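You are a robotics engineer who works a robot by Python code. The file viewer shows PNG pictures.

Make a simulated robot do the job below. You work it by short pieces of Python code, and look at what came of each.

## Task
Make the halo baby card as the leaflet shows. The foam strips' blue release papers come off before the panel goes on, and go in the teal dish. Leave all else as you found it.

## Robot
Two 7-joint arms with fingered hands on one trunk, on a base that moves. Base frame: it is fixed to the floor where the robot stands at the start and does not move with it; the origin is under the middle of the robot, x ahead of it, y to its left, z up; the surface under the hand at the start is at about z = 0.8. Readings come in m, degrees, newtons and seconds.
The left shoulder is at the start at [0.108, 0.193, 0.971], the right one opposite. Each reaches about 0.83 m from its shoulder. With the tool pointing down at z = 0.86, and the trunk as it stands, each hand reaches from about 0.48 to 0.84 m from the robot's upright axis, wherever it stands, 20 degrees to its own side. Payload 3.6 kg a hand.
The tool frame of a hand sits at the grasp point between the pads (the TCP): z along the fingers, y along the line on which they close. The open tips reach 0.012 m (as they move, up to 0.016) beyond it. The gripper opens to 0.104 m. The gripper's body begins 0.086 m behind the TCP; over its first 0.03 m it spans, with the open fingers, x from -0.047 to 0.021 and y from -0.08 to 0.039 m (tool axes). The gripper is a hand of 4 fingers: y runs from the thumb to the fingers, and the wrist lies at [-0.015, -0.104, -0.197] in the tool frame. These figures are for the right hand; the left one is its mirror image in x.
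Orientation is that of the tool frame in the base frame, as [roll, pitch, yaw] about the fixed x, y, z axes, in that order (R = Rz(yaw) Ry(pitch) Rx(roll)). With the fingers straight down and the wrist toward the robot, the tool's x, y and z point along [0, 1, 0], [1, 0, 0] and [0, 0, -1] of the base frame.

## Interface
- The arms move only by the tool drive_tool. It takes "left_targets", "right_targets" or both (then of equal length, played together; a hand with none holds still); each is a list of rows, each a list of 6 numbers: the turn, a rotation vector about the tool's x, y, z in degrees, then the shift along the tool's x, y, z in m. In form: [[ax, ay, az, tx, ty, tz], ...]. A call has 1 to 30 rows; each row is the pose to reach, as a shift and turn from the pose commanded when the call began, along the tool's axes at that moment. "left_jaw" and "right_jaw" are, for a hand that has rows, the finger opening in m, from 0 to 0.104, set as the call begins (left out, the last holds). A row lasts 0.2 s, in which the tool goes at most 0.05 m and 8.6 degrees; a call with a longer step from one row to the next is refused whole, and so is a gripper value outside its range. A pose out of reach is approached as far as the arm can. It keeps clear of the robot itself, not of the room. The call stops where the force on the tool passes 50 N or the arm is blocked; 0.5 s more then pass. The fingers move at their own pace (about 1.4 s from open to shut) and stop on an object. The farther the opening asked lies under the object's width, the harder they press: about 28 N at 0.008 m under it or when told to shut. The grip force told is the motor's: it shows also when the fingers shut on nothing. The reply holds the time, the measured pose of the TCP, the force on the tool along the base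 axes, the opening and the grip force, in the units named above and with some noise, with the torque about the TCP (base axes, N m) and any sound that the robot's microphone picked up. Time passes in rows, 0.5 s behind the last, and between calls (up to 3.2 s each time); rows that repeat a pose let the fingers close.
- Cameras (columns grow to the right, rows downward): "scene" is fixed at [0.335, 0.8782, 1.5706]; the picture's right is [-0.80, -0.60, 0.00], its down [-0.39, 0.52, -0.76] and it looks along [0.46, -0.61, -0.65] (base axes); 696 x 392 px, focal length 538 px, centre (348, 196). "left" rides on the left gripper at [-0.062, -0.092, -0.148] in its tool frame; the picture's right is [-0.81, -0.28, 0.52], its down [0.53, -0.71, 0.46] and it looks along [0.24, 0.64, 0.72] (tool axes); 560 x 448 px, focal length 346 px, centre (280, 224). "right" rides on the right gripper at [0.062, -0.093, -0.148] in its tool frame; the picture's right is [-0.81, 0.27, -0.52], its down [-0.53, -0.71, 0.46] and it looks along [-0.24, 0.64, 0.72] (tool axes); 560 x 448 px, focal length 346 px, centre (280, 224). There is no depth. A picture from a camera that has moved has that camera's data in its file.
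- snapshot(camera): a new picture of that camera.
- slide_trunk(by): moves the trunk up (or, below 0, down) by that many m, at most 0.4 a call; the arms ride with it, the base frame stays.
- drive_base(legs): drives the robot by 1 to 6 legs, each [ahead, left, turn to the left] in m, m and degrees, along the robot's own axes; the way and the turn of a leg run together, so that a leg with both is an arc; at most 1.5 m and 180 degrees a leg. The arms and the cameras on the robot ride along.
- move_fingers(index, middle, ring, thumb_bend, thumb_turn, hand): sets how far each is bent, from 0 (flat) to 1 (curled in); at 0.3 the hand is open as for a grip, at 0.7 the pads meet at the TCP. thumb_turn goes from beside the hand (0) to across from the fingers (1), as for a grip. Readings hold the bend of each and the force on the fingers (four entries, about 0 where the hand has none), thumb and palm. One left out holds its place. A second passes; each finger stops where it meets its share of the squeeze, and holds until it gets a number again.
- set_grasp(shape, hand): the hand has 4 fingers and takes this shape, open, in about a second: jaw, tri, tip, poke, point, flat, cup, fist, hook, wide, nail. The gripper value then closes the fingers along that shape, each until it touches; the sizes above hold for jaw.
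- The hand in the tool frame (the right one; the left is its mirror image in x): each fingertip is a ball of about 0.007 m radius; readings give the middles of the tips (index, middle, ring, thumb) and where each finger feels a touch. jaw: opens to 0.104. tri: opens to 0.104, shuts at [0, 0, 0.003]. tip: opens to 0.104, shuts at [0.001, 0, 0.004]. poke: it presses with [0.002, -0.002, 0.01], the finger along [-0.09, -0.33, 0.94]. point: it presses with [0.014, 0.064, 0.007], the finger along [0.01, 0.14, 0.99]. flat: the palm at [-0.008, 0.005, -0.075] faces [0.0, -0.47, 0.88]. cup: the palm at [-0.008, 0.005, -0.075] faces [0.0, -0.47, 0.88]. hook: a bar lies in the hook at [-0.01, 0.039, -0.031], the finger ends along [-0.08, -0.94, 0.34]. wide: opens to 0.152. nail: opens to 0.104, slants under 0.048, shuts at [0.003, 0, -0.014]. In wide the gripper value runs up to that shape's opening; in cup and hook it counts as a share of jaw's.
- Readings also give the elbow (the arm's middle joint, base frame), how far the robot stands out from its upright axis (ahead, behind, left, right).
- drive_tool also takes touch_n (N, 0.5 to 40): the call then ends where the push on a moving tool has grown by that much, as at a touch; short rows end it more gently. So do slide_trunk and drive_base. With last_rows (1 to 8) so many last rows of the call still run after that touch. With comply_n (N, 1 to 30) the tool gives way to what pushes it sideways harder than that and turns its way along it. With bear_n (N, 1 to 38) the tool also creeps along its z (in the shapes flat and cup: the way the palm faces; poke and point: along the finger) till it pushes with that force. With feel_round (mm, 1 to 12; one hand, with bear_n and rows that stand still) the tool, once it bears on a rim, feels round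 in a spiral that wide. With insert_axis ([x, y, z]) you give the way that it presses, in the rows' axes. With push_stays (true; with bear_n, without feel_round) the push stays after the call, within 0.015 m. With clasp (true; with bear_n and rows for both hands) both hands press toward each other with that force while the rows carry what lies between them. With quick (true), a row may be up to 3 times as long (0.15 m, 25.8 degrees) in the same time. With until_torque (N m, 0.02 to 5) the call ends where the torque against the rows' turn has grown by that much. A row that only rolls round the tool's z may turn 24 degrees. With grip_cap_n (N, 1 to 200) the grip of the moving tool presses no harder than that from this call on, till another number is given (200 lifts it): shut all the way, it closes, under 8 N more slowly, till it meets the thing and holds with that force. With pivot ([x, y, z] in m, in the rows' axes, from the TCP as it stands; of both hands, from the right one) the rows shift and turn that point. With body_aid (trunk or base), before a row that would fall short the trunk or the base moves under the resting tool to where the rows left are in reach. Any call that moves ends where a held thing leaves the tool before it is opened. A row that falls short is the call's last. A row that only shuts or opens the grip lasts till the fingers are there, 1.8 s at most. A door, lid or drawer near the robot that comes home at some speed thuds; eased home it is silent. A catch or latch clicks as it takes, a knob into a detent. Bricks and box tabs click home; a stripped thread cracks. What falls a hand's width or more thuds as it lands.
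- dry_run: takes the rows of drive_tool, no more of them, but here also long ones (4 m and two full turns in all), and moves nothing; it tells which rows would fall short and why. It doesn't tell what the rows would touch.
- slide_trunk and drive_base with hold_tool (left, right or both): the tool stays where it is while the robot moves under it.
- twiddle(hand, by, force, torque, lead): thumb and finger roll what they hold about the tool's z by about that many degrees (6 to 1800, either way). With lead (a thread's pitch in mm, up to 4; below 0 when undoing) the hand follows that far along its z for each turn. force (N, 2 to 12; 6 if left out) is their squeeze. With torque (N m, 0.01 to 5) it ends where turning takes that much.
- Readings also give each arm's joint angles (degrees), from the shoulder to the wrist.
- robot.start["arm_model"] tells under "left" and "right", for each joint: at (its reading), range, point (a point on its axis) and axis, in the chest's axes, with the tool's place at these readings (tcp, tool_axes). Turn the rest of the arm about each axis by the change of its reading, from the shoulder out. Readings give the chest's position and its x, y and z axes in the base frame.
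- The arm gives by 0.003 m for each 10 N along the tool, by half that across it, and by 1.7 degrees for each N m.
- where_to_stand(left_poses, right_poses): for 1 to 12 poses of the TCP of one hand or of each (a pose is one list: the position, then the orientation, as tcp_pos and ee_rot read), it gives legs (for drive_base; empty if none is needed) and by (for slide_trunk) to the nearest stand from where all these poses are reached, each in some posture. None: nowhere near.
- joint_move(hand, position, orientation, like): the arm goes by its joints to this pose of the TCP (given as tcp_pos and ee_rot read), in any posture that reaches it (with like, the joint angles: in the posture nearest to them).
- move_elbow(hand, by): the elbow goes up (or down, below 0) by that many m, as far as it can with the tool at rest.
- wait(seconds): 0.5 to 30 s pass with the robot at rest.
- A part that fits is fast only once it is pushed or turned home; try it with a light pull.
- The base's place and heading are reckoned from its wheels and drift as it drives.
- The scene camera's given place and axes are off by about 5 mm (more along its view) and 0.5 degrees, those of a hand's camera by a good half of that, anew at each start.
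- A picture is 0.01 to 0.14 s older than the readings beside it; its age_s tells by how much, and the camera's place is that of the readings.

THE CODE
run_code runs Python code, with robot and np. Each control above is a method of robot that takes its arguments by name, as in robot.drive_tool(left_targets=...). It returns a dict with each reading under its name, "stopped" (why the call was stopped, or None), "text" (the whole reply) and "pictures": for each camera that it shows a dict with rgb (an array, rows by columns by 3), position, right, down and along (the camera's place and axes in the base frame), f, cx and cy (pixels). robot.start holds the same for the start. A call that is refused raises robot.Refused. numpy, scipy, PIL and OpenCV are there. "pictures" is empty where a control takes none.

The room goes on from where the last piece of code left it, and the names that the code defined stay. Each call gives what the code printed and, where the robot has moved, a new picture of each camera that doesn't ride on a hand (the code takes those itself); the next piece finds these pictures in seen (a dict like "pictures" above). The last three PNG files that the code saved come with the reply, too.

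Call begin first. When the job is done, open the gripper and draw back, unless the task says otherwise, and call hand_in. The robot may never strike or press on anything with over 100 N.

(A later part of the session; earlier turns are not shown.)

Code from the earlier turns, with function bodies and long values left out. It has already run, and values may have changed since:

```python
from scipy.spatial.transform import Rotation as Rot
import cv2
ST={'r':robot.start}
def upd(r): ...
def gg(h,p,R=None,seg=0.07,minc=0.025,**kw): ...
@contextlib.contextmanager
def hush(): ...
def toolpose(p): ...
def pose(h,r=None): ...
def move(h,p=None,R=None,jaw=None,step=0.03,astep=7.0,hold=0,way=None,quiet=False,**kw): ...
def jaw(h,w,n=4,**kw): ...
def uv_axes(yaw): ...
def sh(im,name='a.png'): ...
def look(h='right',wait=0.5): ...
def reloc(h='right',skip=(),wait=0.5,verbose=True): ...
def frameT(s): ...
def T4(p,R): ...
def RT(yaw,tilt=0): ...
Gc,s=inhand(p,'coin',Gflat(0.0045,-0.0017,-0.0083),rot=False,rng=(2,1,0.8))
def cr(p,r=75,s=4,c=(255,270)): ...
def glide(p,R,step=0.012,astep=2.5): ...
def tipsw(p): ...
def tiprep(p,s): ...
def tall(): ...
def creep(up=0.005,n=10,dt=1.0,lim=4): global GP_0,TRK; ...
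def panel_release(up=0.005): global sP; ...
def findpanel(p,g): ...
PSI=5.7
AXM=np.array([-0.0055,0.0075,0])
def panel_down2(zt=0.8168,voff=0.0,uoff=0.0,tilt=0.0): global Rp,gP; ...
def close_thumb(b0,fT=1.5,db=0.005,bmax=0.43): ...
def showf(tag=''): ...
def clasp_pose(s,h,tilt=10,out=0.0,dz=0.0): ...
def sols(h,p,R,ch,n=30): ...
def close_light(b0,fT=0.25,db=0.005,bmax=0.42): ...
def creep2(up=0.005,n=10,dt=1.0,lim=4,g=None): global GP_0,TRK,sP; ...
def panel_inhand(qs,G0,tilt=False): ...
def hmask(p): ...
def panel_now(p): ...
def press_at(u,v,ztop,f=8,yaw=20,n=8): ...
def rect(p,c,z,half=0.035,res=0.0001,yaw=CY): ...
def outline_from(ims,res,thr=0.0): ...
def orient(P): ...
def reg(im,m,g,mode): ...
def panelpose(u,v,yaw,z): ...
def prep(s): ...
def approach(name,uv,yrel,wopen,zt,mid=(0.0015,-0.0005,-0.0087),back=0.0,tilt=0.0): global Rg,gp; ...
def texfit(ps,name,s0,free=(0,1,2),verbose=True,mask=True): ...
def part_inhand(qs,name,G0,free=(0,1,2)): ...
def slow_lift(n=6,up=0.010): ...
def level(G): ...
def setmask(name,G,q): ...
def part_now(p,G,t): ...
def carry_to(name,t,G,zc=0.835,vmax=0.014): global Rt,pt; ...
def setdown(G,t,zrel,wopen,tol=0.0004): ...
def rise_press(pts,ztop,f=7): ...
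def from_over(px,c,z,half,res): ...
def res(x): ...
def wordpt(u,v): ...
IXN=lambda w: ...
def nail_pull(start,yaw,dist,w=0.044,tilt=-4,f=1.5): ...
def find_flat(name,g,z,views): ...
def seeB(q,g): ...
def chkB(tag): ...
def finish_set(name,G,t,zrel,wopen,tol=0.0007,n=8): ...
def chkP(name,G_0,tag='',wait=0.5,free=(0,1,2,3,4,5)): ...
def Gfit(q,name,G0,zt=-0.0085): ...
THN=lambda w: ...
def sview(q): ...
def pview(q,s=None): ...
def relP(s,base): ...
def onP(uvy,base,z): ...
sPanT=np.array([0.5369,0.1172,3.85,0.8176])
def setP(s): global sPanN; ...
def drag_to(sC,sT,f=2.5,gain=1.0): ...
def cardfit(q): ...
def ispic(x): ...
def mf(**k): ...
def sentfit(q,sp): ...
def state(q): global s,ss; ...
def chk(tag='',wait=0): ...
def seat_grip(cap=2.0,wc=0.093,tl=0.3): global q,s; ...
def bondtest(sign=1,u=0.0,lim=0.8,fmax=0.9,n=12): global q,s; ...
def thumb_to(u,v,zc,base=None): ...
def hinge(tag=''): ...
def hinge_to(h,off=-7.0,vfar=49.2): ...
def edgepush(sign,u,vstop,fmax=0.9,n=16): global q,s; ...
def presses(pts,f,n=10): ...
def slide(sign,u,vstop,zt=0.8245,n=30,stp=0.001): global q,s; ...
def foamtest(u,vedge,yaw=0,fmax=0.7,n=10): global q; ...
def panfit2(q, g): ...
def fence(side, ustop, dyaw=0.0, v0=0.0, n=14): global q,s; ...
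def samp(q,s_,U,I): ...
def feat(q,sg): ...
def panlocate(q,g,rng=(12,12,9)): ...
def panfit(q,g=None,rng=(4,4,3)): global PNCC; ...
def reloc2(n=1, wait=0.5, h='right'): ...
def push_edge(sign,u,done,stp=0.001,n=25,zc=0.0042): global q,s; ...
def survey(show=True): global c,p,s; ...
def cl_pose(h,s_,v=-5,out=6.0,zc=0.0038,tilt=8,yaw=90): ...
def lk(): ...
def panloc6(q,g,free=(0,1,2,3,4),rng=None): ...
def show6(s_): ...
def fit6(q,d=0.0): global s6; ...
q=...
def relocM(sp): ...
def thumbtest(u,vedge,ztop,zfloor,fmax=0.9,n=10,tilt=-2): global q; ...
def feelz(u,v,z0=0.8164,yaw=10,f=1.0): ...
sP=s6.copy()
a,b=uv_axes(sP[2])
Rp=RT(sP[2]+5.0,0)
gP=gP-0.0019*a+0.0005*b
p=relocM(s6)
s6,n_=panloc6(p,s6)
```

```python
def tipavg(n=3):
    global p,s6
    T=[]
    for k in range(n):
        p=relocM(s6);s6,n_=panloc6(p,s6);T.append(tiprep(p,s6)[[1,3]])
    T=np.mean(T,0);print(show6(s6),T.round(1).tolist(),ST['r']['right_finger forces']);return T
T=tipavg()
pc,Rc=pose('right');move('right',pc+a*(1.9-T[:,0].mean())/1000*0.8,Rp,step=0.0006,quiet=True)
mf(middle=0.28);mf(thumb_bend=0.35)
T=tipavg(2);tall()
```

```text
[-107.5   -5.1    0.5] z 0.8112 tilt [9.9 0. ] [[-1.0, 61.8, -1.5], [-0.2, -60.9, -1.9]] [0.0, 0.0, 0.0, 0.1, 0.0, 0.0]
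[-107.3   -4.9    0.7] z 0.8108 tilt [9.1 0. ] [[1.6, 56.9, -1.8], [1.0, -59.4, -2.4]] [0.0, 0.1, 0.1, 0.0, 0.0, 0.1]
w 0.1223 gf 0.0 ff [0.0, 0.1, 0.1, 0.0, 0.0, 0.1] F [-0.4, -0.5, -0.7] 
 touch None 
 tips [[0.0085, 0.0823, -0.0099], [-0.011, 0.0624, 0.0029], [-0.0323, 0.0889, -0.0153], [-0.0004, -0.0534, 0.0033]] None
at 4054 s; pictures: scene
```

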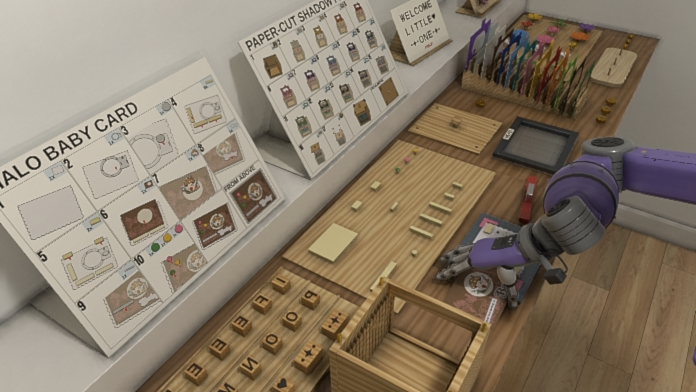

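```python
bT=close_light(0.36);T=tipavg(2);tall();sh(p['rgb'],'a.png')
```

```text
0.360 [0.0, 0.1, 0.1, 0.0, 0.1, 0.1] [[0.0624, 0.0029], [-0.053, 0.0026]] 0.1 None
0.370 [0.1, 0.0, 0.1, 0.0, 0.0, 0.0] [[0.0624, 0.0029], [-0.0519, 0.0026]] 0.0 None
0.380 [0.1, 0.0, 0.0, 0.0, 0.1, 0.0] [[0.0624, 0.0029], [-0.0532, 0.0026]] 0.1 None
0.385 [0.1, 0.0, 0.0, 0.0, 0.0, 0.0] [[0.0624, 0.0029], [-0.0532, 0.0026]] 0.2 None
0.390 [0.0, 0.0, 0.0, 0.0, 0.0, 0.1] [[0.0624, 0.0029], [-0.0532, 0.0026]] 0.2 None
0.395 [0.1, 0.0, 0.1, 0.0, 0.1, 0.0] [[0.0624, 0.0029], [-0.0532, 0.0026]] 0.1 None
0.400 [0.0, 0.0, 0.0, 0.0, 0.0, 0.0] [[0.0624, 0.0029], [-0.0532, 0.0026]] 0.0 None
0.405 [0.1, 0.0, 0.0, 0.1, 0.0, 0.0] [[0.0624, 0.0029], [-0.0532, 0.0026]] 0.1 None
0.410 [0.1, 0.0, 0.1, 0.0, 0.0, 0.0] [[0.0624, 0.0029], [-0.0532, 0.0026]] 0.1 None
0.415 [0.1, 0.0, 0.0, 0.1, 0.0, 0.0] [[0.0624, 0.0029], [-0.0532, 0.0026]] 0.0 None
[-107.2   -4.8    0.7] z 0.8107 tilt [9.2 0. ] [[1.5, 56.8, -1.8], [0.7, -59.3, -1.6]] [0.1, 0.1, 0.0, 0.1, 0.0, 0.1]
w 0.1215 gf 0.1 ff [0.1, 0.1, 0.0, 0.1, 0.0, 0.1] F [0.5, -0.3, 0.0] 
 touch None 
 tips [[0.0085, 0.0823, -0.0099], [-0.011, 0.0624, 0.0029], [-0.0323, 0.0889, -0.0153], [0.0, -0.0532, 0.0026]] None
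at 4064 s; pictures: scene, a.png
```

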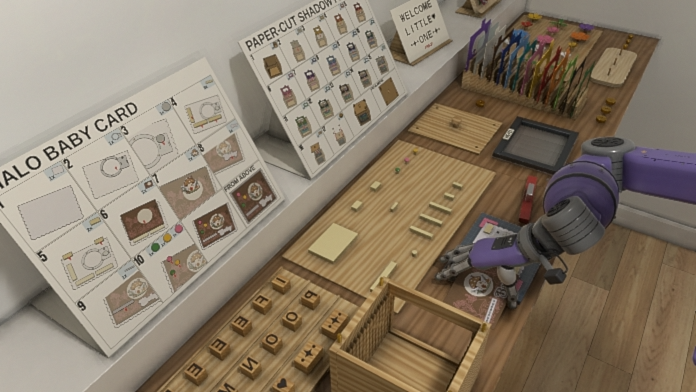

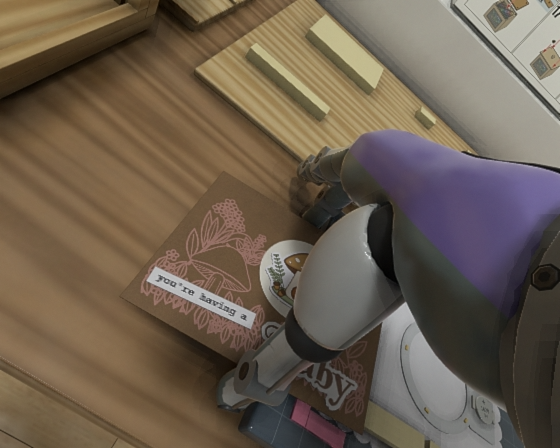

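```python
r=mf(thumb_bend=0.38);print(r['text'])
sh(cr(p['rgb'],(190,330,300,440),7) if False else cv2.resize(p['rgb'][320:440,190:330],None,fx=6,fy=6,interpolation=cv2.INTER_CUBIC),'a.png')
```

```text
clock: 4065.3
left_tcp_pos: [0.3257, 0.8281, 1.0901]
left_ee_rot: [-179.8, 0.1, 140.4]
left_force: [0.0, -0.2, 0.3]
left_mean force: [-0.27, -0.09, -0.22]
left_torque: [-0.02, 0.01, -0.04]
left_grip_width: 0.0195
left_grip_force: 0.1
left_shape: jaw
left_bend: [0.62, 0.62, 0.62, 0.63, 1.0]
left_finger forces: [0.0, 0.0, 0.1, 0.0, 0.1, 0.0]
left_fingertips: [[-0.0054, 0.0168, 0.0045], [0.0112, 0.0167, 0.0043], [0.0272, 0.0181, -0.0001], [0.0006, -0.0179, 0.003]]
left_joint angles: [92.5, 131.0, -40.6, 97.9, 96.9, -76.9, 29.4]
left_elbow: [0.0048, 0.6412, 1.1801]
right_tcp_pos: [0.516, 0.231, 0.8115]
right_ee_rot: [-180.0, -0.1, 100.2]
right_force: [0.5, -0.3, -0.1]
right_mean force: [0.16, -0.09, 0.08]
right_torque: [0.01, 0.01, -0.01]
right_grip_width: 0.1215
right_grip_force: 0.1
right_shape: fingers
right_bend: [0.12, 0.28, 0.08, 0.33, 1.0]
right_finger forces: [0.0, 0.1, 0.0, 0.0, 0.0, 0.0]
right_fingertips: [[0.0085, 0.0823, -0.0099], [-0.011, 0.0624, 0.0029], [-0.0323, 0.0889, -0.0153], [0.0, -0.0532, 0.0026]]
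right_joint angles: [101.3, 22.7, -78.8, 125.7, 35.5, -100.2, 80.9]
right_elbow: [0.4291, -0.0851, 0.9472]
trunk travel left (down, up): [-0.29, 0.246]
robot x, y, heading: [0.0688, 0.1994, 0.6]
stands out: [0.552, 0.286, 0.69, 0.349]
chest position: [0.1397, 0.2018, 1.0734]
chest axes: [[0.8219, 0.004, -0.5697], [-0.0048, 1.0, 0.0], [0.5697, 0.0028, 0.8219]]
at 4065 s; pictures: scene, a.png
```

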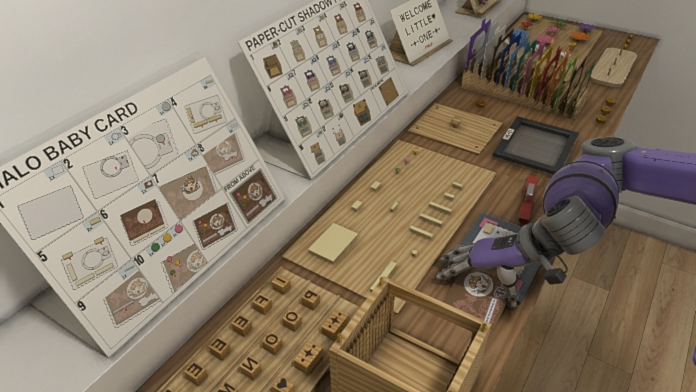

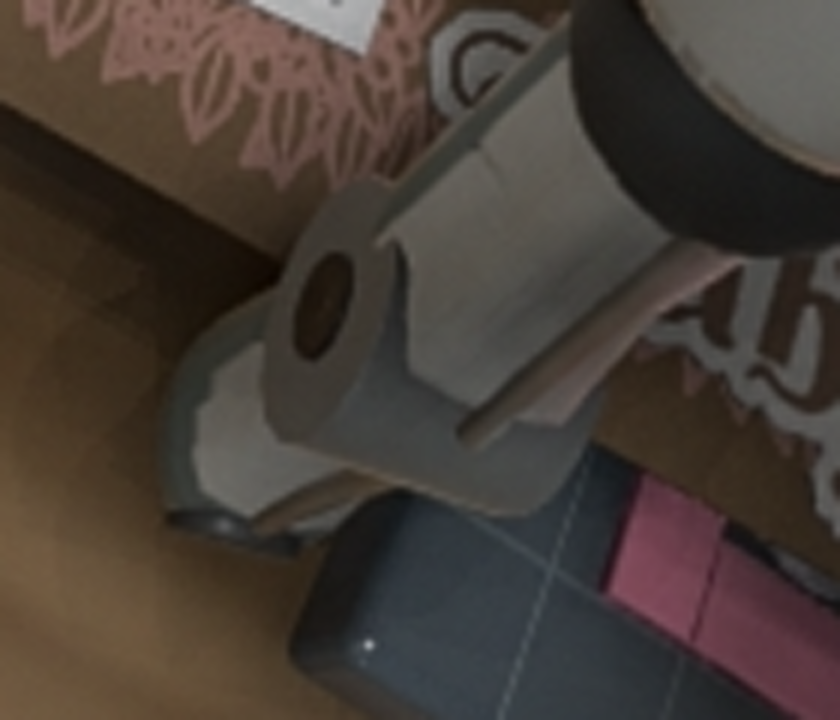

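```python
r=mf(thumb_bend=0.31);print(r['right_bend'],r['right_fingertips'])
pc,Rc=pose('right');move('right',pc+[0,0,0.0006],Rp,step=0.0006,quiet=True)
for b_ in (0.33,0.35,0.36,0.37):
    r=mf(thumb_bend=b_);print(b_,r['right_bend'],r['right_fingertips'][3],r['right_finger forces'],r['right_tcp_pos'][2],r.get('right_touch'))
T=tipavg(2)
```

```text
[0.12, 0.28, 0.08, 0.33, 1.0] [[0.0085, 0.0823, -0.0099], [-0.011, 0.0624, 0.0029], [-0.0323, 0.0889, -0.0153], [-0.0007, -0.0581, 0.0019]]
0.33 [0.12, 0.28, 0.08, 0.33, 0.99] [-0.0009, -0.0561, 0.0033] [0.1, 0.0, 0.0, 0.1, 0.1, 0.1] 0.8114 None
0.35 [0.12, 0.28, 0.08, 0.33, 1.0] [-0.0002, -0.0533, 0.0037] [0.0, 0.0, 0.0, 0.0, 0.0, 0.1] 0.8113 None
0.36 [0.12, 0.28, 0.08, 0.11, 1.0] [-0.0002, -0.0513, 0.0025] [0.0, 0.1, 0.0, 0.1, 0.0, 0.1] 0.8113 None
0.37 [0.12, 0.28, 0.08, 0.33, 1.0] [-0.0002, -0.0513, 0.0025] [0.0, 0.0, 0.0, 0.0, 0.1, 0.0] 0.8113 None
[-107.5   -5.1    0.8] z 0.8112 tilt [9.1 0. ] [[2.1, 56.8, -1.0], [0.3, -60.2, -0.2]] [0.1, 0.0, 0.1, 0.0, 0.1, 0.1]
at 4071 s; pictures: scene
```

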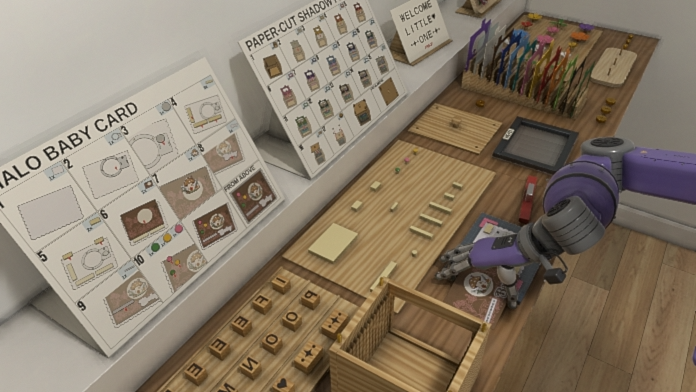

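```python
pc,Rc=pose('right');move('right',pc+0.0012*b,Rp,step=0.0006,quiet=True);move('right',pc+0.0012*b+[0,0,0.03],Rp,step=0.003,quiet=True)
for b_ in (0.37,0.38,0.39,0.40,0.42,0.45,0.33,0.35,0.36,0.37,0.38,0.39):
    r=mf(thumb_bend=b_);print(b_,r['right_bend'],r['right_fingertips'][3],r['right_finger forces'],r['right_tcp_pos'][2],r.get('right_touch'))
T=tipavg(1)
```

```text
0.37 [0.12, 0.28, 0.08, 0.33, 1.0] [0.0002, -0.054, 0.0025] [0.0, 0.1, 0.1, 0.1, 0.0, 0.0] 0.841 None
0.38 [0.12, 0.28, 0.08, 0.33, 1.0] [0.0002, -0.054, 0.0025] [0.0, 0.0, 0.0, 0.1, 0.0, 0.0] 0.841 None
0.39 [0.12, 0.28, 0.08, 0.33, 1.0] [0.0002, -0.054, 0.0025] [0.0, 0.0, 0.1, 0.0, 0.1, 0.1] 0.841 None
0.4 [0.12, 0.28, 0.08, 0.33, 1.0] [0.0002, -0.054, 0.0025] [0.0, 0.0, 0.0, 0.1, 0.0, 0.0] 0.841 None
0.42 [0.12, 0.28, 0.08, 0.33, 1.0] [0.0002, -0.054, 0.0025] [0.0, 0.1, 0.1, 0.1, 0.0, 0.1] 0.841 None
0.45 [0.12, 0.28, 0.08, 0.33, 1.0] [-0.0002, -0.0518, 0.0024] [0.0, 0.0, 0.0, 0.0, 0.0, 0.0] 0.841 None
0.33 [0.12, 0.28, 0.08, 0.33, 0.98] [-0.0001, -0.0562, 0.0035] [0.1, 0.0, 0.0, 0.1, 0.1, 0.0] 0.841 None
0.35 [0.12, 0.28, 0.08, 0.33, 1.0] [0.0005, -0.0533, 0.0033] [0.0, 0.0, 0.0, 0.0, 0.0, 0.0] 0.841 None
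0.36 [0.12, 0.28, 0.08, 0.33, 1.0] [0.0003, -0.0522, 0.003] [0.0, 0.0, 0.0, 0.1, 0.1, 0.0] 0.841 None
0.37 [0.12, 0.28, 0.08, 0.33, 1.0] [0.0003, -0.0527, 0.0021] [0.1, 0.1, 0.0, 0.1, 0.0, 0.1] 0.841 None
0.38 [0.12, 0.28, 0.08, 0.33, 1.0] [0.0003, -0.0527, 0.0021] [0.0, 0.0, 0.0, 0.1, 0.1, 0.0] 0.841 None
0.39 [0.12, 0.28, 0.08, 0.33, 1.0] [0.0003, -0.0527, 0.0021] [0.1, 0.0, 0.1, 0.0, 0.1, 0.1] 0.841 None
[-106.9   -3.9    0.6] z 0.8105 tilt [9.1 0. ] [[5.8, 57.7, 27.5], [5.0, -58.0, 28.5]] [0.0, 0.0, 0.1, 0.0, 0.1, 0.0]
at 4086 s; pictures: scene
```

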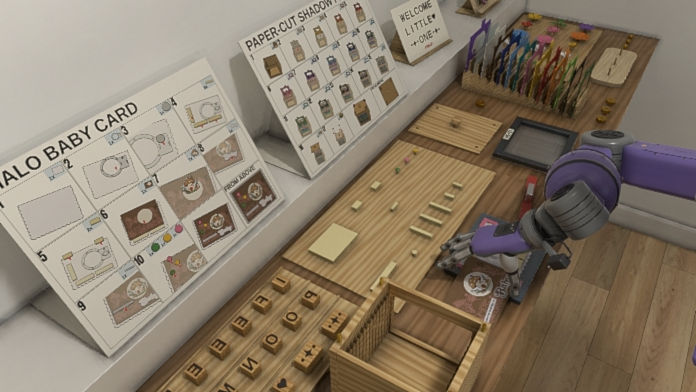

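```python
def tt(**k):
    r=mf(**k);print(k,r['right_bend'],r['right_fingertips'][3],r['right_fingertips'][1],r['right_finger forces'],r['right_grip_force']);return r
tt(thumb_bend=0.5);tt(thumb_bend=0.55);tt(thumb_bend=0.33)
tt(index=0.18,ring=0.18)
for b_ in (0.35,0.36,0.37,0.38,0.39,0.40,0.42): tt(thumb_bend=b_)
```

```text
{'thumb_bend': 0.5} [0.12, 0.28, 0.08, 0.11, 1.0] [0.0013, -0.0487, 0.0044] [-0.011, 0.0624, 0.0029] [0.1, 0.0, 0.0, 0.0, 0.0, 0.0] 0.0
{'thumb_bend': 0.55} [0.12, 0.28, 0.08, 0.33, 1.0] [0.001, -0.0445, 0.0041] [-0.011, 0.0624, 0.0029] [0.0, 0.0, 0.0, 0.0, 0.0, 0.1] 0.0
{'thumb_bend': 0.33} [0.12, 0.28, 0.08, 0.33, 1.0] [-0.0006, -0.0552, 0.0023] [-0.011, 0.0624, 0.0029] [0.0, 0.0, 0.1, 0.0, 0.1, 0.1] 0.1
{'index': 0.18, 'ring': 0.18} [0.2, 0.28, 0.18, 0.33, 0.98] [-0.0012, -0.056, 0.0034] [-0.011, 0.0624, 0.0029] [0.0, 0.0, 0.0, 0.0, 0.0, 0.1] 0.1
{'thumb_bend': 0.35} [0.2, 0.28, 0.18, 0.33, 0.98] [0.0002, -0.053, 0.0035] [-0.011, 0.0624, 0.0029] [0.0, 0.0, 0.0, 0.0, 0.0, 0.1] 0.0
{'thumb_bend': 0.36} [0.2, 0.28, 0.18, 0.33, 0.98] [-0.0001, -0.0516, 0.003] [-0.011, 0.0624, 0.0029] [0.0, 0.0, 0.1, 0.1, 0.0, 0.1] 0.2
{'thumb_bend': 0.37} [0.2, 0.28, 0.18, 0.33, 0.98] [-0.0001, -0.0512, 0.0027] [-0.011, 0.0624, 0.0029] [0.0, 0.0, 0.0, 0.1, 0.1, 0.0] 0.0
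{'thumb_bend': 0.38} [0.2, 0.28, 0.18, 0.33, 0.98] [-0.0006, -0.0487, 0.0031] [-0.011, 0.0624, 0.0029] [0.0, 0.1, 0.0, 0.0, 0.0, 0.0] 0.1
{'thumb_bend': 0.39} [0.2, 0.28, 0.18, 0.33, 0.98] [0.0011, -0.0481, 0.0031] [-0.011, 0.0624, 0.0029] [0.1, 0.0, 0.1, 0.0, 0.0, 0.1] 0.0
{'thumb_bend': 0.4} [0.19, 0.28, 0.18, 0.33, 0.98] [0.0003, -0.0474, 0.0029] [-0.011, 0.0624, 0.0029] [0.0, 0.0, 0.0, 0.0, 0.0, 0.0] 0.0
{'thumb_bend': 0.42} [0.19, 0.28, 0.18, 0.34, 0.98] [0.0018, -0.0453, 0.0023] [-0.011, 0.0624, 0.0029] [0.0, 0.0, 0.0, 0.1, 0.0, 0.1] 0.0
at 4096 s; pictures: scene
```

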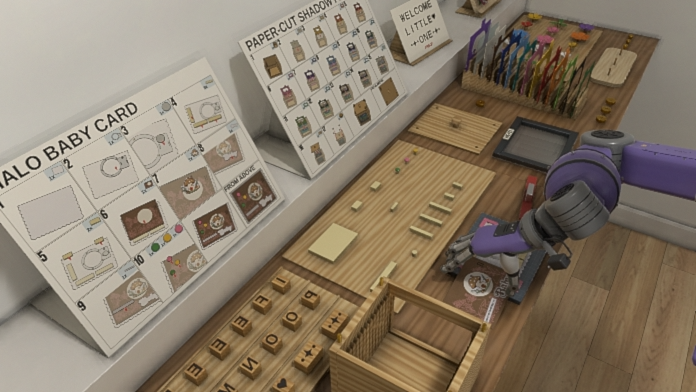

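```python
tt(thumb_bend=0.33)
tt(index=0.2,ring=0.11)
for b_ in (0.35,0.36,0.37,0.38,0.39,0.40,0.42): tt(thumb_bend=b_)
print(ST['r']['right_fingertips'])
```

```text
{'thumb_bend': 0.33} [0.19, 0.28, 0.18, 0.33, 0.98] [-0.0008, -0.0561, 0.003] [-0.011, 0.0624, 0.0029] [0.0, 0.0, 0.0, 0.0, 0.1, 0.1] 0.1
{'index': 0.2, 'ring': 0.11} [0.2, 0.28, 0.11, 0.33, 0.99] [-0.0008, -0.0561, 0.003] [-0.011, 0.0624, 0.0029] [0.1, 0.0, 0.0, 0.1, 0.0, 0.0] 0.1
{'thumb_bend': 0.35} [0.2, 0.28, 0.11, 0.33, 0.99] [0.0002, -0.0539, 0.0021] [-0.011, 0.0624, 0.0029] [0.0, 0.1, 0.0, 0.0, 0.0, 0.0] 0.1
{'thumb_bend': 0.36} [0.2, 0.28, 0.11, 0.33, 0.99] [0.0004, -0.0531, 0.0027] [-0.011, 0.0624, 0.0029] [0.0, 0.0, 0.1, 0.0, 0.0, 0.1] 0.0
{'thumb_bend': 0.37} [0.2, 0.28, 0.11, 0.33, 0.99] [0.0004, -0.0531, 0.0027] [-0.011, 0.0624, 0.0029] [0.0, 0.0, 0.0, 0.0, 0.0, 0.0] 0.1
{'thumb_bend': 0.38} [0.2, 0.28, 0.11, 0.33, 0.99] [0.0001, -0.0544, 0.0029] [-0.011, 0.0624, 0.0029] [0.0, 0.1, 0.0, 0.0, 0.1, 0.0] 0.1
{'thumb_bend': 0.39} [0.2, 0.28, 0.11, 0.33, 0.99] [0.0001, -0.0544, 0.0029] [-0.011, 0.0624, 0.0029] [0.0, 0.0, 0.1, 0.0, 0.0, 0.0] 0.0
{'thumb_bend': 0.4} [0.2, 0.28, 0.11, 0.33, 0.99] [0.0001, -0.0544, 0.0029] [-0.011, 0.0624, 0.0029] [0.1, 0.0, 0.1, 0.0, 0.0, 0.0] 0.0
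{'thumb_bend': 0.42} [0.2, 0.28, 0.11, 0.33, 0.99] [-0.0001, -0.0533, 0.0033] [-0.011, 0.0624, 0.0029] [0.0, 0.0, 0.1, 0.0, 0.1, 0.0] 0.1
[[0.008, 0.0727, -0.0032], [-0.011, 0.0624, 0.0029], [-0.031, 0.0845, -0.013], [-0.0001, -0.0533, 0.0033]]
at 4104 s; pictures: scene
```

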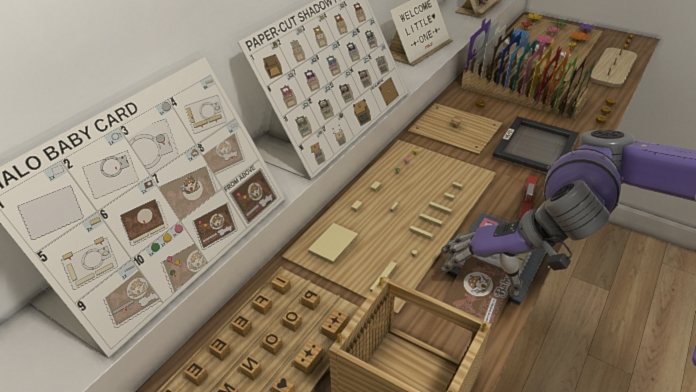

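```python
tt(thumb_bend=0.33)
tt(index=0.19,ring=0.165)
for b_ in (0.35,0.36,0.37,0.38,0.39,0.40,0.42): tt(thumb_bend=b_)
print(ST['r']['right_fingertips'])
tt(thumb_bend=0.33)
```

```text
{'thumb_bend': 0.33} [0.2, 0.28, 0.11, 0.33, 0.99] [-0.001, -0.0556, 0.0018] [-0.011, 0.0624, 0.0029] [0.0, 0.1, 0.0, 0.1, 0.0, 0.1] 0.0
{'index': 0.19, 'ring': 0.165} [0.19, 0.28, 0.16, 0.33, 0.99] [-0.001, -0.0556, 0.0018] [-0.011, 0.0624, 0.0029] [0.0, 0.0, 0.0, 0.0, 0.1, 0.0] 0.1
{'thumb_bend': 0.35} [0.19, 0.28, 0.16, 0.33, 0.98] [-0.0005, -0.0528, 0.0031] [-0.011, 0.0624, 0.0029] [0.0, 0.0, 0.0, 0.1, 0.0, 0.0] 0.0
{'thumb_bend': 0.36} [0.19, 0.28, 0.16, 0.33, 0.98] [0.0008, -0.0522, 0.0022] [-0.011, 0.0624, 0.0029] [0.0, 0.1, 0.1, 0.1, 0.0, 0.0] 0.1
{'thumb_bend': 0.37} [0.19, 0.28, 0.16, 0.33, 0.98] [0.0, -0.0508, 0.0033] [-0.011, 0.0624, 0.0029] [0.1, 0.1, 0.0, 0.1, 0.0, 0.0] 0.0
{'thumb_bend': 0.38} [0.19, 0.28, 0.16, 0.33, 0.98] [0.0, -0.0508, 0.0033] [-0.011, 0.0624, 0.0029] [0.0, 0.0, 0.1, 0.1, 0.0, 0.0] 0.1
{'thumb_bend': 0.39} [0.19, 0.28, 0.16, 0.33, 0.99] [0.0, -0.0508, 0.0021] [-0.011, 0.0624, 0.0029] [0.1, 0.0, 0.0, 0.1, 0.1, 0.0] 0.1
{'thumb_bend': 0.4} [0.19, 0.28, 0.16, 0.33, 0.99] [0.0, -0.0508, 0.0021] [-0.011, 0.0624, 0.0029] [0.1, 0.0, 0.0, 0.1, 0.0, 0.0] 0.0
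{'thumb_bend': 0.42} [0.19, 0.28, 0.16, 0.33, 0.98] [0.0012, -0.049, 0.0012] [-0.011, 0.0624, 0.0029] [0.0, 0.1, 0.0, 0.0, 0.1, 0.0] 0.1
[[0.0075, 0.074, -0.0055], [-0.011, 0.0624, 0.0029], [-0.0303, 0.0794, -0.0082], [0.0012, -0.049, 0.0012]]
{'thumb_bend': 0.33} [0.19, 0.28, 0.16, 0.33, 0.98] [-0.0013, -0.0557, 0.0031] [-0.011, 0.0624, 0.0029] [0.0, 0.0, 0.0, 0.0, 0.0, 0.0] 0.0
at 4113 s; pictures: scene
```

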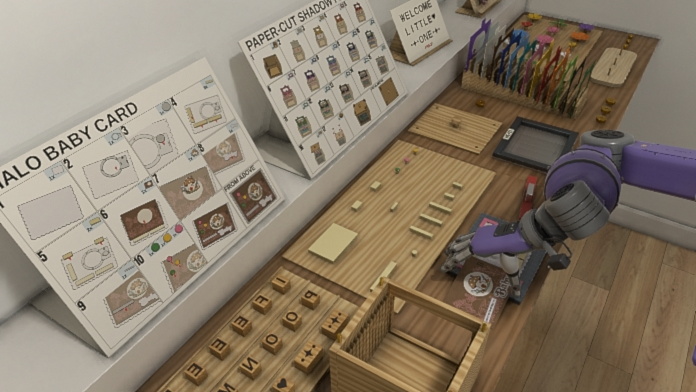

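```python
tt(index=0.185,ring=0.183,middle=0.265);tt(thumb_bend=0.325)
Rp=Rot.from_rotvec(-b*np.radians(7)).as_matrix()@RT(s6[2]+5.0,0)
s6=np.r_[onP([-107.3,-5.0,0.65],sPanT,0.8110),np.radians(9.6),0]
MIDT=np.array([-0.0055,0.0056,0.003])
Tp=frameT(s6);ctr=Tp[:3,3]+Tp[:3,:3]@[0.0015,0.0,-0.0023];gP=ctr-Rp@MIDT
move('right',gP+[0,0,0.02],Rp,step=0.004,astep=2,quiet=True)
for dz in (0.012,0.008,0.005):
    move('right',gP+[0,0,dz],Rp,step=0.003,quiet=True);p=relocM(s6);print(dz,tiprep(p,sPanT).tolist(),ST['r']['right_finger forces'],(pose('right')[0]-gP).round(4))
for dz in (0.004,0.003,0.002,0.001,0):
    r=move('right',gP+[0,0,dz],Rp,step=0.002,quiet=True)
    if max(r['right_finger forces'])>0.5: print('touch at',dz,r['right_finger forces'],r.get('right_touch'));break
T=tipavg(2);print(tiprep(p,sPanT).tolist());tall()
```

```text
{'index': 0.185, 'ring': 0.183, 'middle': 0.265} [0.19, 0.26, 0.18, 0.33, 0.98] [-0.0013, -0.0557, 0.0031] [-0.0107, 0.065, 0.0034] [0.0, 0.0, 0.0, 0.0, 0.1, 0.0] 0.0
{'thumb_bend': 0.325} [0.19, 0.26, 0.18, 0.33, 0.98] [-0.0006, -0.0567, 0.002] [-0.0107, 0.065, 0.0034] [0.1, 0.0, 0.1, 0.0, 0.0, 0.1] 0.0
0.012 [[-128.3, 62.1, 10.9], [-107.2, 54.2, 4.0], [-90.9, 67.1, 15.2], [-105.2, -67.9, 4.8]] [0.0, 0.0, 0.0, 0.0, 0.0, 0.0] [-0.0005  0.0009  0.0127]
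0.008 [[-126.8, 62.8, 5.9], [-105.7, 54.7, -0.8], [-89.4, 67.5, 10.4], [-104.9, -67.4, 0.9]] [0.0, 0.0, 0.0, 0.1, 0.0, 0.0] [0.0001 0.0001 0.0083]
0.005 [[-127.4, 62.7, 3.5], [-106.2, 54.8, -3.2], [-90.0, 67.7, 8.0], [-104.3, -67.3, -1.5]] [0.0, 0.0, 0.0, 0.0, 0.0, 0.1] [0.0001 0.0001 0.006 ]
[-107.5   -4.1    0.5] z 0.8108 tilt [9.6 0. ] [[1.5, 58.8, -2.8], [2.7, -63.4, -2.2]] [0.0, 0.0, 0.0, 0.0, 0.0, 0.0]
[[-127.2, 62.6, -2.4], [-106.1, 54.8, -9.3], [-89.8, 67.6, 2.0], [-104.0, -67.4, -8.5]]
w 0.1179 gf 0.2 ff [0.0, 0.0, 0.0, 0.0, 0.0, 0.0] F [0.4, 0.4, -0.3] 
 touch None 
 tips [[0.0086, 0.0749, -0.0059], [-0.0107, 0.065, 0.0034], [-0.0294, 0.0761, -0.0057], [-0.0006, -0.0567, 0.002]] None
at 4123 s; pictures: scene
```

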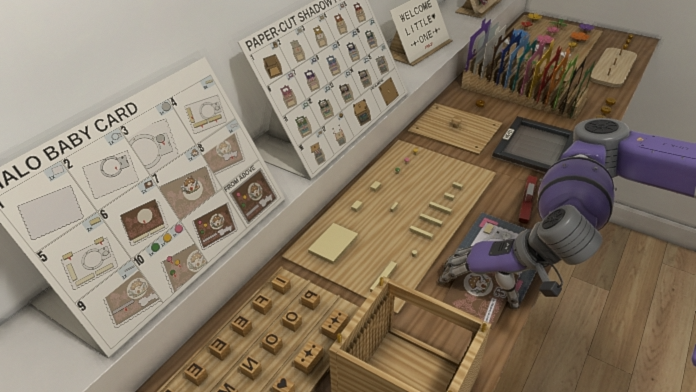

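```python
pc,Rc=pose('right');move('right',pc+[0,0,0.0004]+0.0005*b,Rp,step=0.0006,quiet=True)
tt(middle=0.28)
bT=close_light(0.34);T=tipavg(2);tall();sh(p['rgb'],'a.png')
```

```text
{'middle': 0.28} [0.19, 0.25, 0.18, 0.33, 0.98] [-0.0006, -0.0567, 0.002] [-0.0102, 0.0665, 0.0026] [0.0, 0.4, 0.0, 0.0, 0.1, 0.1] 0.1
0.340 [0.0, 2.1, 0.1, 0.1, 0.2, 0.1] [[0.0612, 0.0036], [-0.0548, 0.0028]] 0.6 [None, [-0.0054, 0.0636, 0.0118], None, None]
[-107.9   -6.2   -0.1] z 0.8107 tilt [9.2 0. ] [[1.2, 60.2, -2.1], [3.6, -58.6, -1.7]] [0.0, 2.6, 0.0, 0.1, 0.0, 0.0]
w 0.1157 gf 1.2 ff [0.0, 2.6, 0.0, 0.1, 0.0, 0.0] F [0.1, 0.2, 2.0] 
 touch [None, [-0.0069, 0.0652, 0.0121], None, None] 
 tips [[0.0086, 0.0749, -0.0059], [-0.0112, 0.0616, 0.0044], [-0.0294, 0.0761, -0.0057], [-0.0003, -0.0548, 0.0028]] None
at 4128 s; pictures: scene, a.png
```

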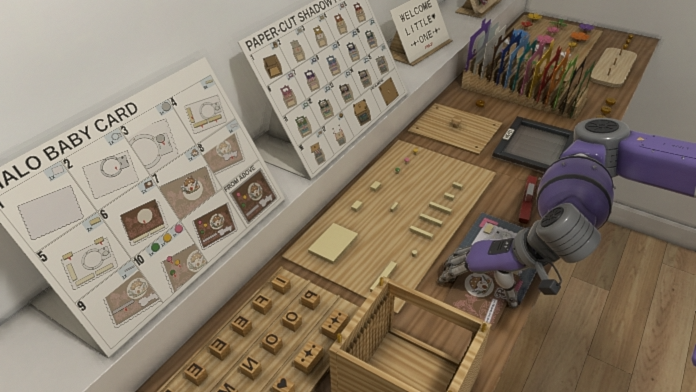

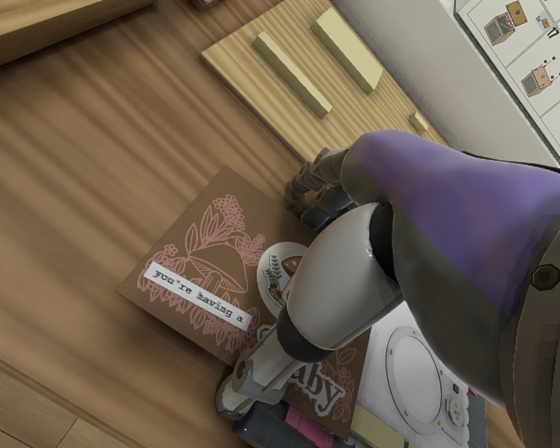

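```python
for k in range(4):
    pc,Rc=pose('right');r=move('right',pc+[0,0,0.0004],Rp,step=0.0006,quiet=True);print(r['right_finger forces'],r['right_fingertips'][1],r['right_tcp_pos'])
    if r['right_finger forces'][1]<0.3: break
T=tipavg(2);tall()
```

```text
[0.0, 0.0, 0.0, 0.0, 0.1, 0.0] [-0.0098, 0.0629, 0.0021] [0.517, 0.2299, 0.8101]
[-108.1   -6.1   -0.2] z 0.8108 tilt [9.5 0. ] [[3.0, 59.9, -0.6], [3.0, -58.8, -2.2]] [0.1, 0.0, 0.0, 0.0, 0.0, 0.1]
w 0.1156 gf 0.0 ff [0.1, 0.0, 0.0, 0.0, 0.0, 0.1] F [-0.1, -0.5, -0.6] 
 touch None 
 tips [[0.0086, 0.0749, -0.0059], [-0.0117, 0.0633, 0.0018], [-0.0294, 0.0761, -0.0057], [-0.0003, -0.0548, 0.0028]] None
at 4130 s; pictures: scene
```

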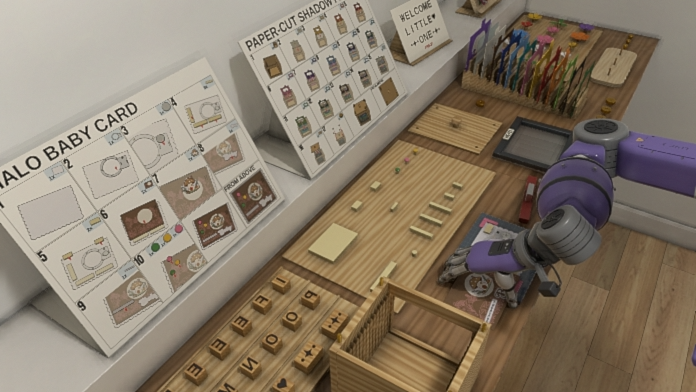

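```python
pc,Rc=pose('right');move('right',pc-0.0012*a-0.0008*b,Rp,step=0.0006,quiet=True)
tt(middle=0.265);tt(middle=0.282)
T=tipavg(1)
if max(ST['r']['right_finger forces'])<0.4:
    bT=close_light(0.35);T=tipavg(2);tall();sh(p['rgb'],'a.png')
```

```text
{'middle': 0.265} [0.19, 0.26, 0.18, 0.33, 0.98] [-0.0003, -0.0548, 0.0028] [-0.0113, 0.0666, 0.0029] [0.0, 0.0, 0.1, 0.0, 0.0, 0.0] 0.1
{'middle': 0.282} [0.19, 0.28, 0.18, 0.33, 0.98] [-0.0003, -0.0548, 0.0028] [-0.0114, 0.0636, 0.0032] [0.0, 0.1, 0.0, 0.0, 0.1, 0.0] 0.1
[-108.    -5.9   -0.2] z 0.8107 tilt [9.5 0. ] [[1.8, 58.8, -2.0], [2.8, -60.1, -1.7]] [0.0, 0.1, 0.0, 0.1, 0.0, 0.2]
0.350 [0.1, 0.2, 0.0, 0.0, 0.1, 0.0] [[0.0636, 0.0032], [-0.0547, 0.0027]] 0.2 None
0.360 [0.0, 0.2, 0.0, 0.0, 0.0, 0.0] [[0.0636, 0.0032], [-0.0525, 0.0026]] 0.2 None
0.370 [0.1, 0.1, 0.1, 0.1, 0.0, 0.0] [[0.0636, 0.0032], [-0.0516, 0.0029]] 0.0 None
0.380 [0.0, 0.1, 0.0, 0.0, 0.1, 0.1] [[0.0636, 0.0032], [-0.0516, 0.0029]] 0.2 None
0.385 [0.0, 0.1, 0.1, 0.0, 0.0, 0.0] [[0.0636, 0.0032], [-0.0516, 0.0029]] 0.2 None
0.390 [0.1, 0.2, 0.1, 0.0, 0.0, 0.0] [[0.0636, 0.0032], [-0.0516, 0.0029]] 0.3 None
0.395 [0.0, 0.3, 0.0, 0.0, 0.0, 0.1] [[0.0636, 0.0032], [-0.0516, 0.0029]] 0.2 None
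0.400 [0.0, 0.2, 0.1, 0.0, 0.0, 0.0] [[0.0636, 0.0032], [-0.0516, 0.0029]] 0.2 None
0.405 [0.0, 0.2, 0.0, 0.0, 0.0, 0.0] [[0.0636, 0.0032], [-0.0516, 0.0029]] 0.5 None
0.410 [0.1, 0.2, 0.1, 0.0, 0.0, 0.0] [[0.0636, 0.0032], [-0.0516, 0.0029]] 0.2 None
0.415 [0.0, 0.2, 0.0, 0.1, 0.1, 0.0] [[0.0636, 0.0032], [-0.0516, 0.0029]] 0.2 None
[-108.2   -4.5   -0.3] z 0.8105 tilt [9.3 0. ] [[1.9, 57.4, -1.9], [3.0, -58.4, -1.7]] [0.1, 0.2, 0.0, 0.0, 0.0, 0.0]
w 0.1114 gf 0.4 ff [0.1, 0.2, 0.0, 0.0, 0.0, 0.0] F [-0.2, 0.4, 0.1] 
 touch None 
 tips [[0.0086, 0.0749, -0.0059], [-0.0114, 0.0636, 0.0032], [-0.0294, 0.0761, -0.0057], [-0.0005, -0.0516, 0.0029]] None
at 4144 s; pictures: scene, a.png
```

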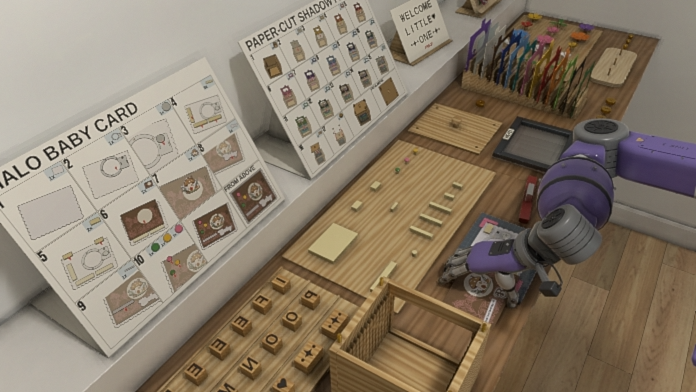

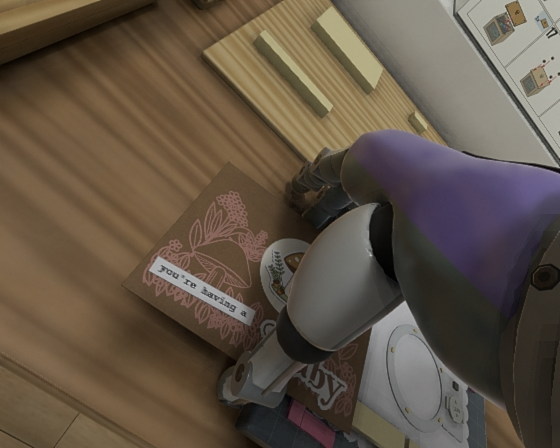

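```python
bT=close_light(0.42,bmax=0.5);T=tipavg(2);tall();sh(p['rgb'],'a.png')
```

```text
0.420 [0.0, 0.3, 0.1, 0.1, 0.2, 0.1] [[0.0636, 0.0032], [-0.0506, 0.0037]] 0.1 None
0.425 [0.0, 0.3, 0.1, 0.1, 0.1, 0.0] [[0.0636, 0.0032], [-0.0506, 0.0037]] 0.1 None
0.430 [0.0, 1.3, 0.1, 0.1, 0.0, 0.0] [[0.0623, 0.0036], [-0.0519, 0.0022]] 0.7 [None, [-0.0068, 0.0666, 0.0114], None, None]
[-109.3   -4.1    0.6] z 0.8104 tilt [8.9 0. ] [[3.8, 55.4, -2.2], [1.6, -57.7, -1.2]] [0.0, 1.0, 0.1, 0.0, 0.1, 0.0]
w 0.112 gf 0.4 ff [0.0, 1.0, 0.1, 0.0, 0.1, 0.0] F [0.1, 0.9, 1.7] 
 touch [None, [-0.0068, 0.0658, 0.0105], None, None] 
 tips [[0.0086, 0.0749, -0.0059], [-0.0107, 0.0623, 0.0037], [-0.0294, 0.0761, -0.0057], [0.0007, -0.0509, 0.002]] None
at 4148 s; pictures: scene, a.png
```

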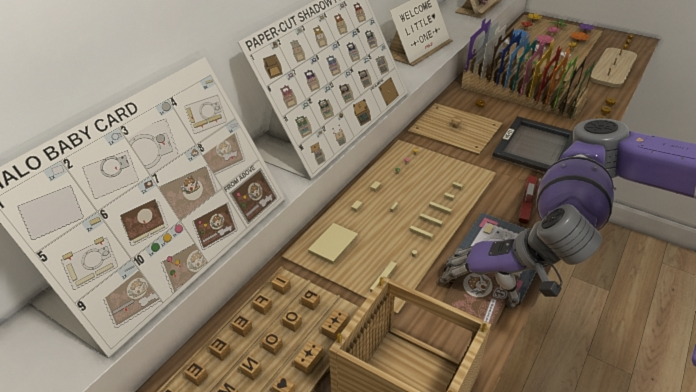

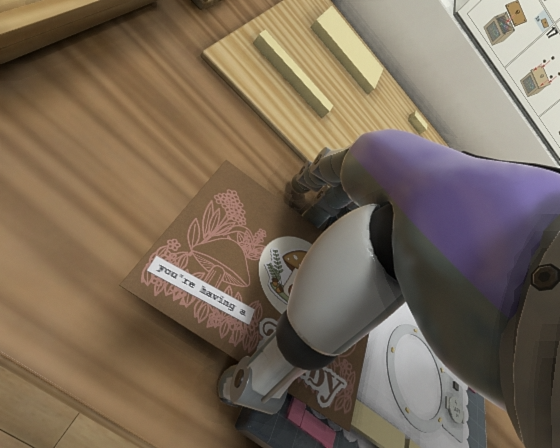

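```python
pc,Rc=pose('right');r=move('right',pc+[0,0,0.0005],Rp,step=0.0006,quiet=True);tall()
T=tipavg(1)
if max(ST['r']['right_finger forces'])<0.7:
    bT=close_light(0.435,bmax=0.5);T=tipavg(2);tall();sh(p['rgb'],'a.png')
```

```text
w 0.1103 gf 0.1 ff [0.0, 0.2, 0.0, 0.1, 0.2, 0.0] F [0.8, 0.4, -0.4] 
 touch None 
 tips [[0.0086, 0.0749, -0.0059], [-0.0115, 0.0618, 0.0028], [-0.0294, 0.0761, -0.0057], [0.0013, -0.0499, 0.0027]] None
[-109.7   -3.3    0.5] z 0.8105 tilt [8.9 0. ] [[3.8, 55.4, -2.8], [1.7, -57.6, -1.9]] [0.1, 0.8, 0.0, 0.0, 0.4, 0.0]
at 4149 s; pictures: scene
```

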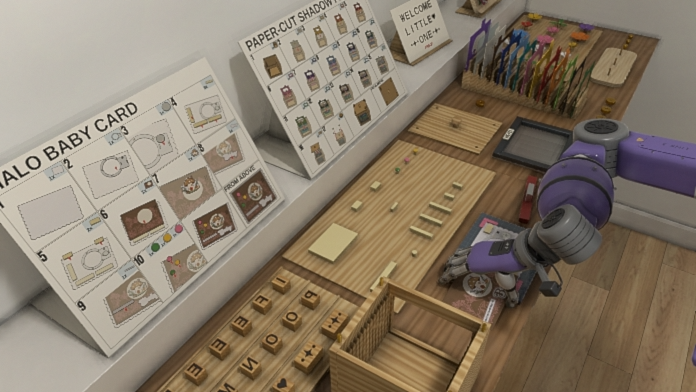

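```python
tall()
def inhand(G,rng=None,wait=0.3):
    # panel pose in the tool frame from the hand picture alone
    q=look(wait=wait);Tt=T4(*toolpose(q));W=Tt@G;yaw=np.degrees(np.arctan2(W[1,1],W[0,1]))
    g=np.array([W[0,3],W[1,3],yaw,W[2,3],W[2,0]/np.hypot(W[0,0],W[1,0]),W[2,1]/np.hypot(W[0,1],W[1,1])])
    g[2]=s6[2]+((np.degrees(np.arctan2(W[1,1],W[0,1]))-np.degrees(np.arctan2(frameT(s6)[1,1],frameT(s6)[0,1]))))
    s_,n_=panloc6(q,g,free=(0,1,2,3,4,5),rng=rng);Gn=np.linalg.inv(Tt)@frameT(s_)
    print('ncc %.2f'%n_,'tips',tiprep(q,s_)[[1,3]].tolist(),'tilt',np.degrees(s_[4:]).round(1),'z %.4f'%s_[3],ST['r']['right_finger forces'])
    return Gn,q,s_
G0=np.linalg.inv(T4(*toolpose(p)))@frameT(s6)
G0,q,_=inhand(G0);Gc=G0
pc,Rc=pose('right');glide(pc+[0,0,0.004],Rp,step=0.001)
for k in range(4): Gc,q,s_=inhand(Gc,wait=0.8)
tall();sh(q['rgb'],'a.png')
```

```text
w 0.1095 gf 0.4 ff [0.1, 0.8, 0.0, 0.0, 0.4, 0.0] F [0.5, 0.5, 1.1] 
 touch [None, [-0.0083, 0.0631, 0.0072], None, [-0.0001, -0.0416, 0.0004]] 
 tips [[0.0086, 0.0749, -0.0059], [-0.0111, 0.0631, 0.004], [-0.0294, 0.0761, -0.0057], [0.0011, -0.0493, 0.0032]] None
Traceback (most recent call last):
  File "code429", line 11, in <module>
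    G0,q,_=inhand(G0);Gc=G0
           ~~~~~~^^^^
  File "code429", line 4, in inhand
    q=look(wait=wait);Tt=T4(*toolpose(q));W=Tt@G;yaw=np.degrees(np.arctan2(W[1,1],W[0,1]))
  File "code32", line 69, in look
    if wait: upd(robot.wait(seconds=wait))
                 ~~~~~~~~~~^^^^^^^^^^^^^^
Refused: 0.3 is not a number from 0.5 to 30
at 4149 s; pictures: none, as the robot has not moved
```

```python
G0,q,_=inhand(G0,wait=0);Gc=G0
pc,Rc=pose('right');glide(pc+[0,0,0.004],Rp,step=0.001)
for k in range(4): Gc,q,s_=inhand(Gc,wait=0.8 if k else 0)
tall();sh(q['rgb'],'a.png')
```

```text
ncc 0.91 tips [[4.0, 55.7, -2.4], [1.7, -57.4, -2.8]] tilt [ 8.7 -0.7] z 0.8087 [0.1, 0.8, 0.0, 0.0, 0.4, 0.0]
ncc 0.92 tips [[3.4, 56.8, -0.7], [1.7, -56.7, 1.3]] tilt [8.2 0.7] z 0.8098 [0.1, 0.0, 0.0, 0.0, 0.0, 0.0]
ncc 0.91 tips [[3.5, 56.8, 1.8], [1.6, -56.7, 1.3]] tilt [ 8.5 -0.6] z 0.8086 [0.0, 0.2, 0.0, 0.0, 0.2, 0.1]
ncc 0.92 tips [[3.7, 56.9, 1.9], [3.3, -60.4, 2.2]] tilt [ 8.5 -0.6] z 0.8084 [0.0, 0.1, 0.0, 0.0, 0.0, 0.0]
ncc 0.92 tips [[3.7, 56.5, 2.2], [1.9, -57.5, 0.2]] tilt [ 8.4 -1. ] z 0.8085 [0.0, 0.3, 0.2, 0.0, 0.5, 0.0]
w 0.1104 gf 0.2 ff [0.0, 0.3, 0.2, 0.0, 0.5, 0.0] F [0.3, 0.5, 0.1] 
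 touch [None, [-0.0099, 0.056, 0.0044], None, [-0.0004, -0.0426, 0.0041]] 
 tips [[0.0086, 0.0749, -0.0059], [-0.0104, 0.0633, 0.0033], [-0.0294, 0.0761, -0.0057], [0.0013, -0.0501, 0.0037]] None
at 4153 s; pictures: scene, a.png
```

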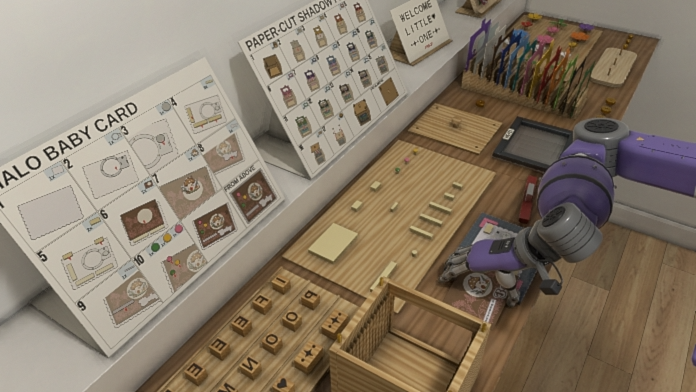

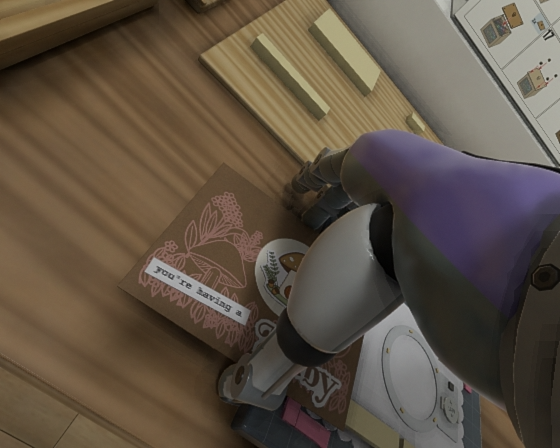

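```python
mf(middle=0.25,thumb_bend=0.33)
pc,Rc=pose('right');glide(pc+[0,0,0.04],Rp,step=0.004)
p=relocM(s6);s6,n_=panloc6(p,s6);print(show6(s6),n_)
r=upd(robot.set_grasp(shape='jaw',hand='right'));jaw('right',0.07,n=4,grip_cap_n=200);jaw('right',0.09,n=4);showf()
mf(index=0.18,middle=0.255,ring=0.18);mf(thumb_bend=0.33);upd(robot.wait(seconds=2));showf()
tt(middle=0.28)
for b_ in (0.35,0.36,0.37,0.375,0.38,0.385,0.39,0.395,0.40): tt(thumb_bend=b_)
q=look();sh(q['rgb'],'a.png')
```

```text
[-109.9   -1.     1. ] z 0.8106 tilt [8.3 0. ] 0.9268822073936462
 [0.36, 0.35, 0.35, 0.36, 0.98] [[0.0521, 0.0044], [0.0524, 0.003], [0.053, 0.0011], [-0.0532, 0.0024]] 0.0
 [0.2, 0.25, 0.18, 0.33, 0.98] [[0.0722, -0.0028], [0.0677, 0.002], [0.0764, -0.0067], [-0.0554, 0.0028]] 0.0
{'middle': 0.28} [0.2, 0.28, 0.18, 0.33, 0.98] [-0.0002, -0.0554, 0.0028] [-0.0111, 0.0615, 0.0039] [0.1, 0.1, 0.1, 0.0, 0.0, 0.0] 0.0
{'thumb_bend': 0.35} [0.2, 0.28, 0.18, 0.33, 0.98] [-0.0004, -0.0535, 0.003] [-0.0111, 0.0615, 0.0039] [0.0, 0.0, 0.1, 0.0, 0.0, 0.1] 0.0
{'thumb_bend': 0.36} [0.2, 0.28, 0.18, 0.33, 0.98] [0.0004, -0.0526, 0.0029] [-0.0111, 0.0615, 0.0039] [0.0, 0.1, 0.0, 0.0, 0.1, 0.0] 0.1
{'thumb_bend': 0.37} [0.2, 0.28, 0.18, 0.33, 0.98] [0.0003, -0.0511, 0.0026] [-0.0111, 0.0615, 0.0039] [0.0, 0.0, 0.0, 0.0, 0.1, 0.1] 0.2
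{'thumb_bend': 0.375} [0.19, 0.28, 0.18, 0.33, 0.98] [0.0003, -0.0511, 0.0026] [-0.0111, 0.0615, 0.0039] [0.0, 0.0, 0.0, 0.0, 0.0, 0.0] 0.2
{'thumb_bend': 0.38} [0.19, 0.28, 0.18, 0.33, 0.98] [0.0012, -0.0498, 0.0028] [-0.0111, 0.0615, 0.0039] [0.0, 0.0, 0.1, 0.0, 0.1, 0.0] 0.1
{'thumb_bend': 0.385} [0.19, 0.28, 0.18, 0.33, 0.98] [0.0012, -0.0498, 0.0028] [-0.0111, 0.0615, 0.0039] [0.0, 0.0, 0.0, 0.0, 0.1, 0.0] 0.1
{'thumb_bend': 0.39} [0.19, 0.28, 0.18, 0.33, 0.98] [0.0016, -0.049, 0.0023] [-0.0111, 0.0615, 0.0039] [0.1, 0.0, 0.0, 0.0, 0.0, 0.0] 0.0
{'thumb_bend': 0.395} [0.19, 0.28, 0.18, 0.33, 0.98] [0.0016, -0.049, 0.0023] [-0.0111, 0.0615, 0.0039] [0.0, 0.0, 0.0, 0.1, 0.0, 0.0] 0.0
{'thumb_bend': 0.4} [0.19, 0.28, 0.18, 0.33, 0.98] [0.0004, -0.0468, 0.0038] [-0.0111, 0.0615, 0.0039] [0.0, 0.0, 0.0, 0.0, 0.1, 0.0] 0.0
at 4174 s; pictures: scene, a.png
```

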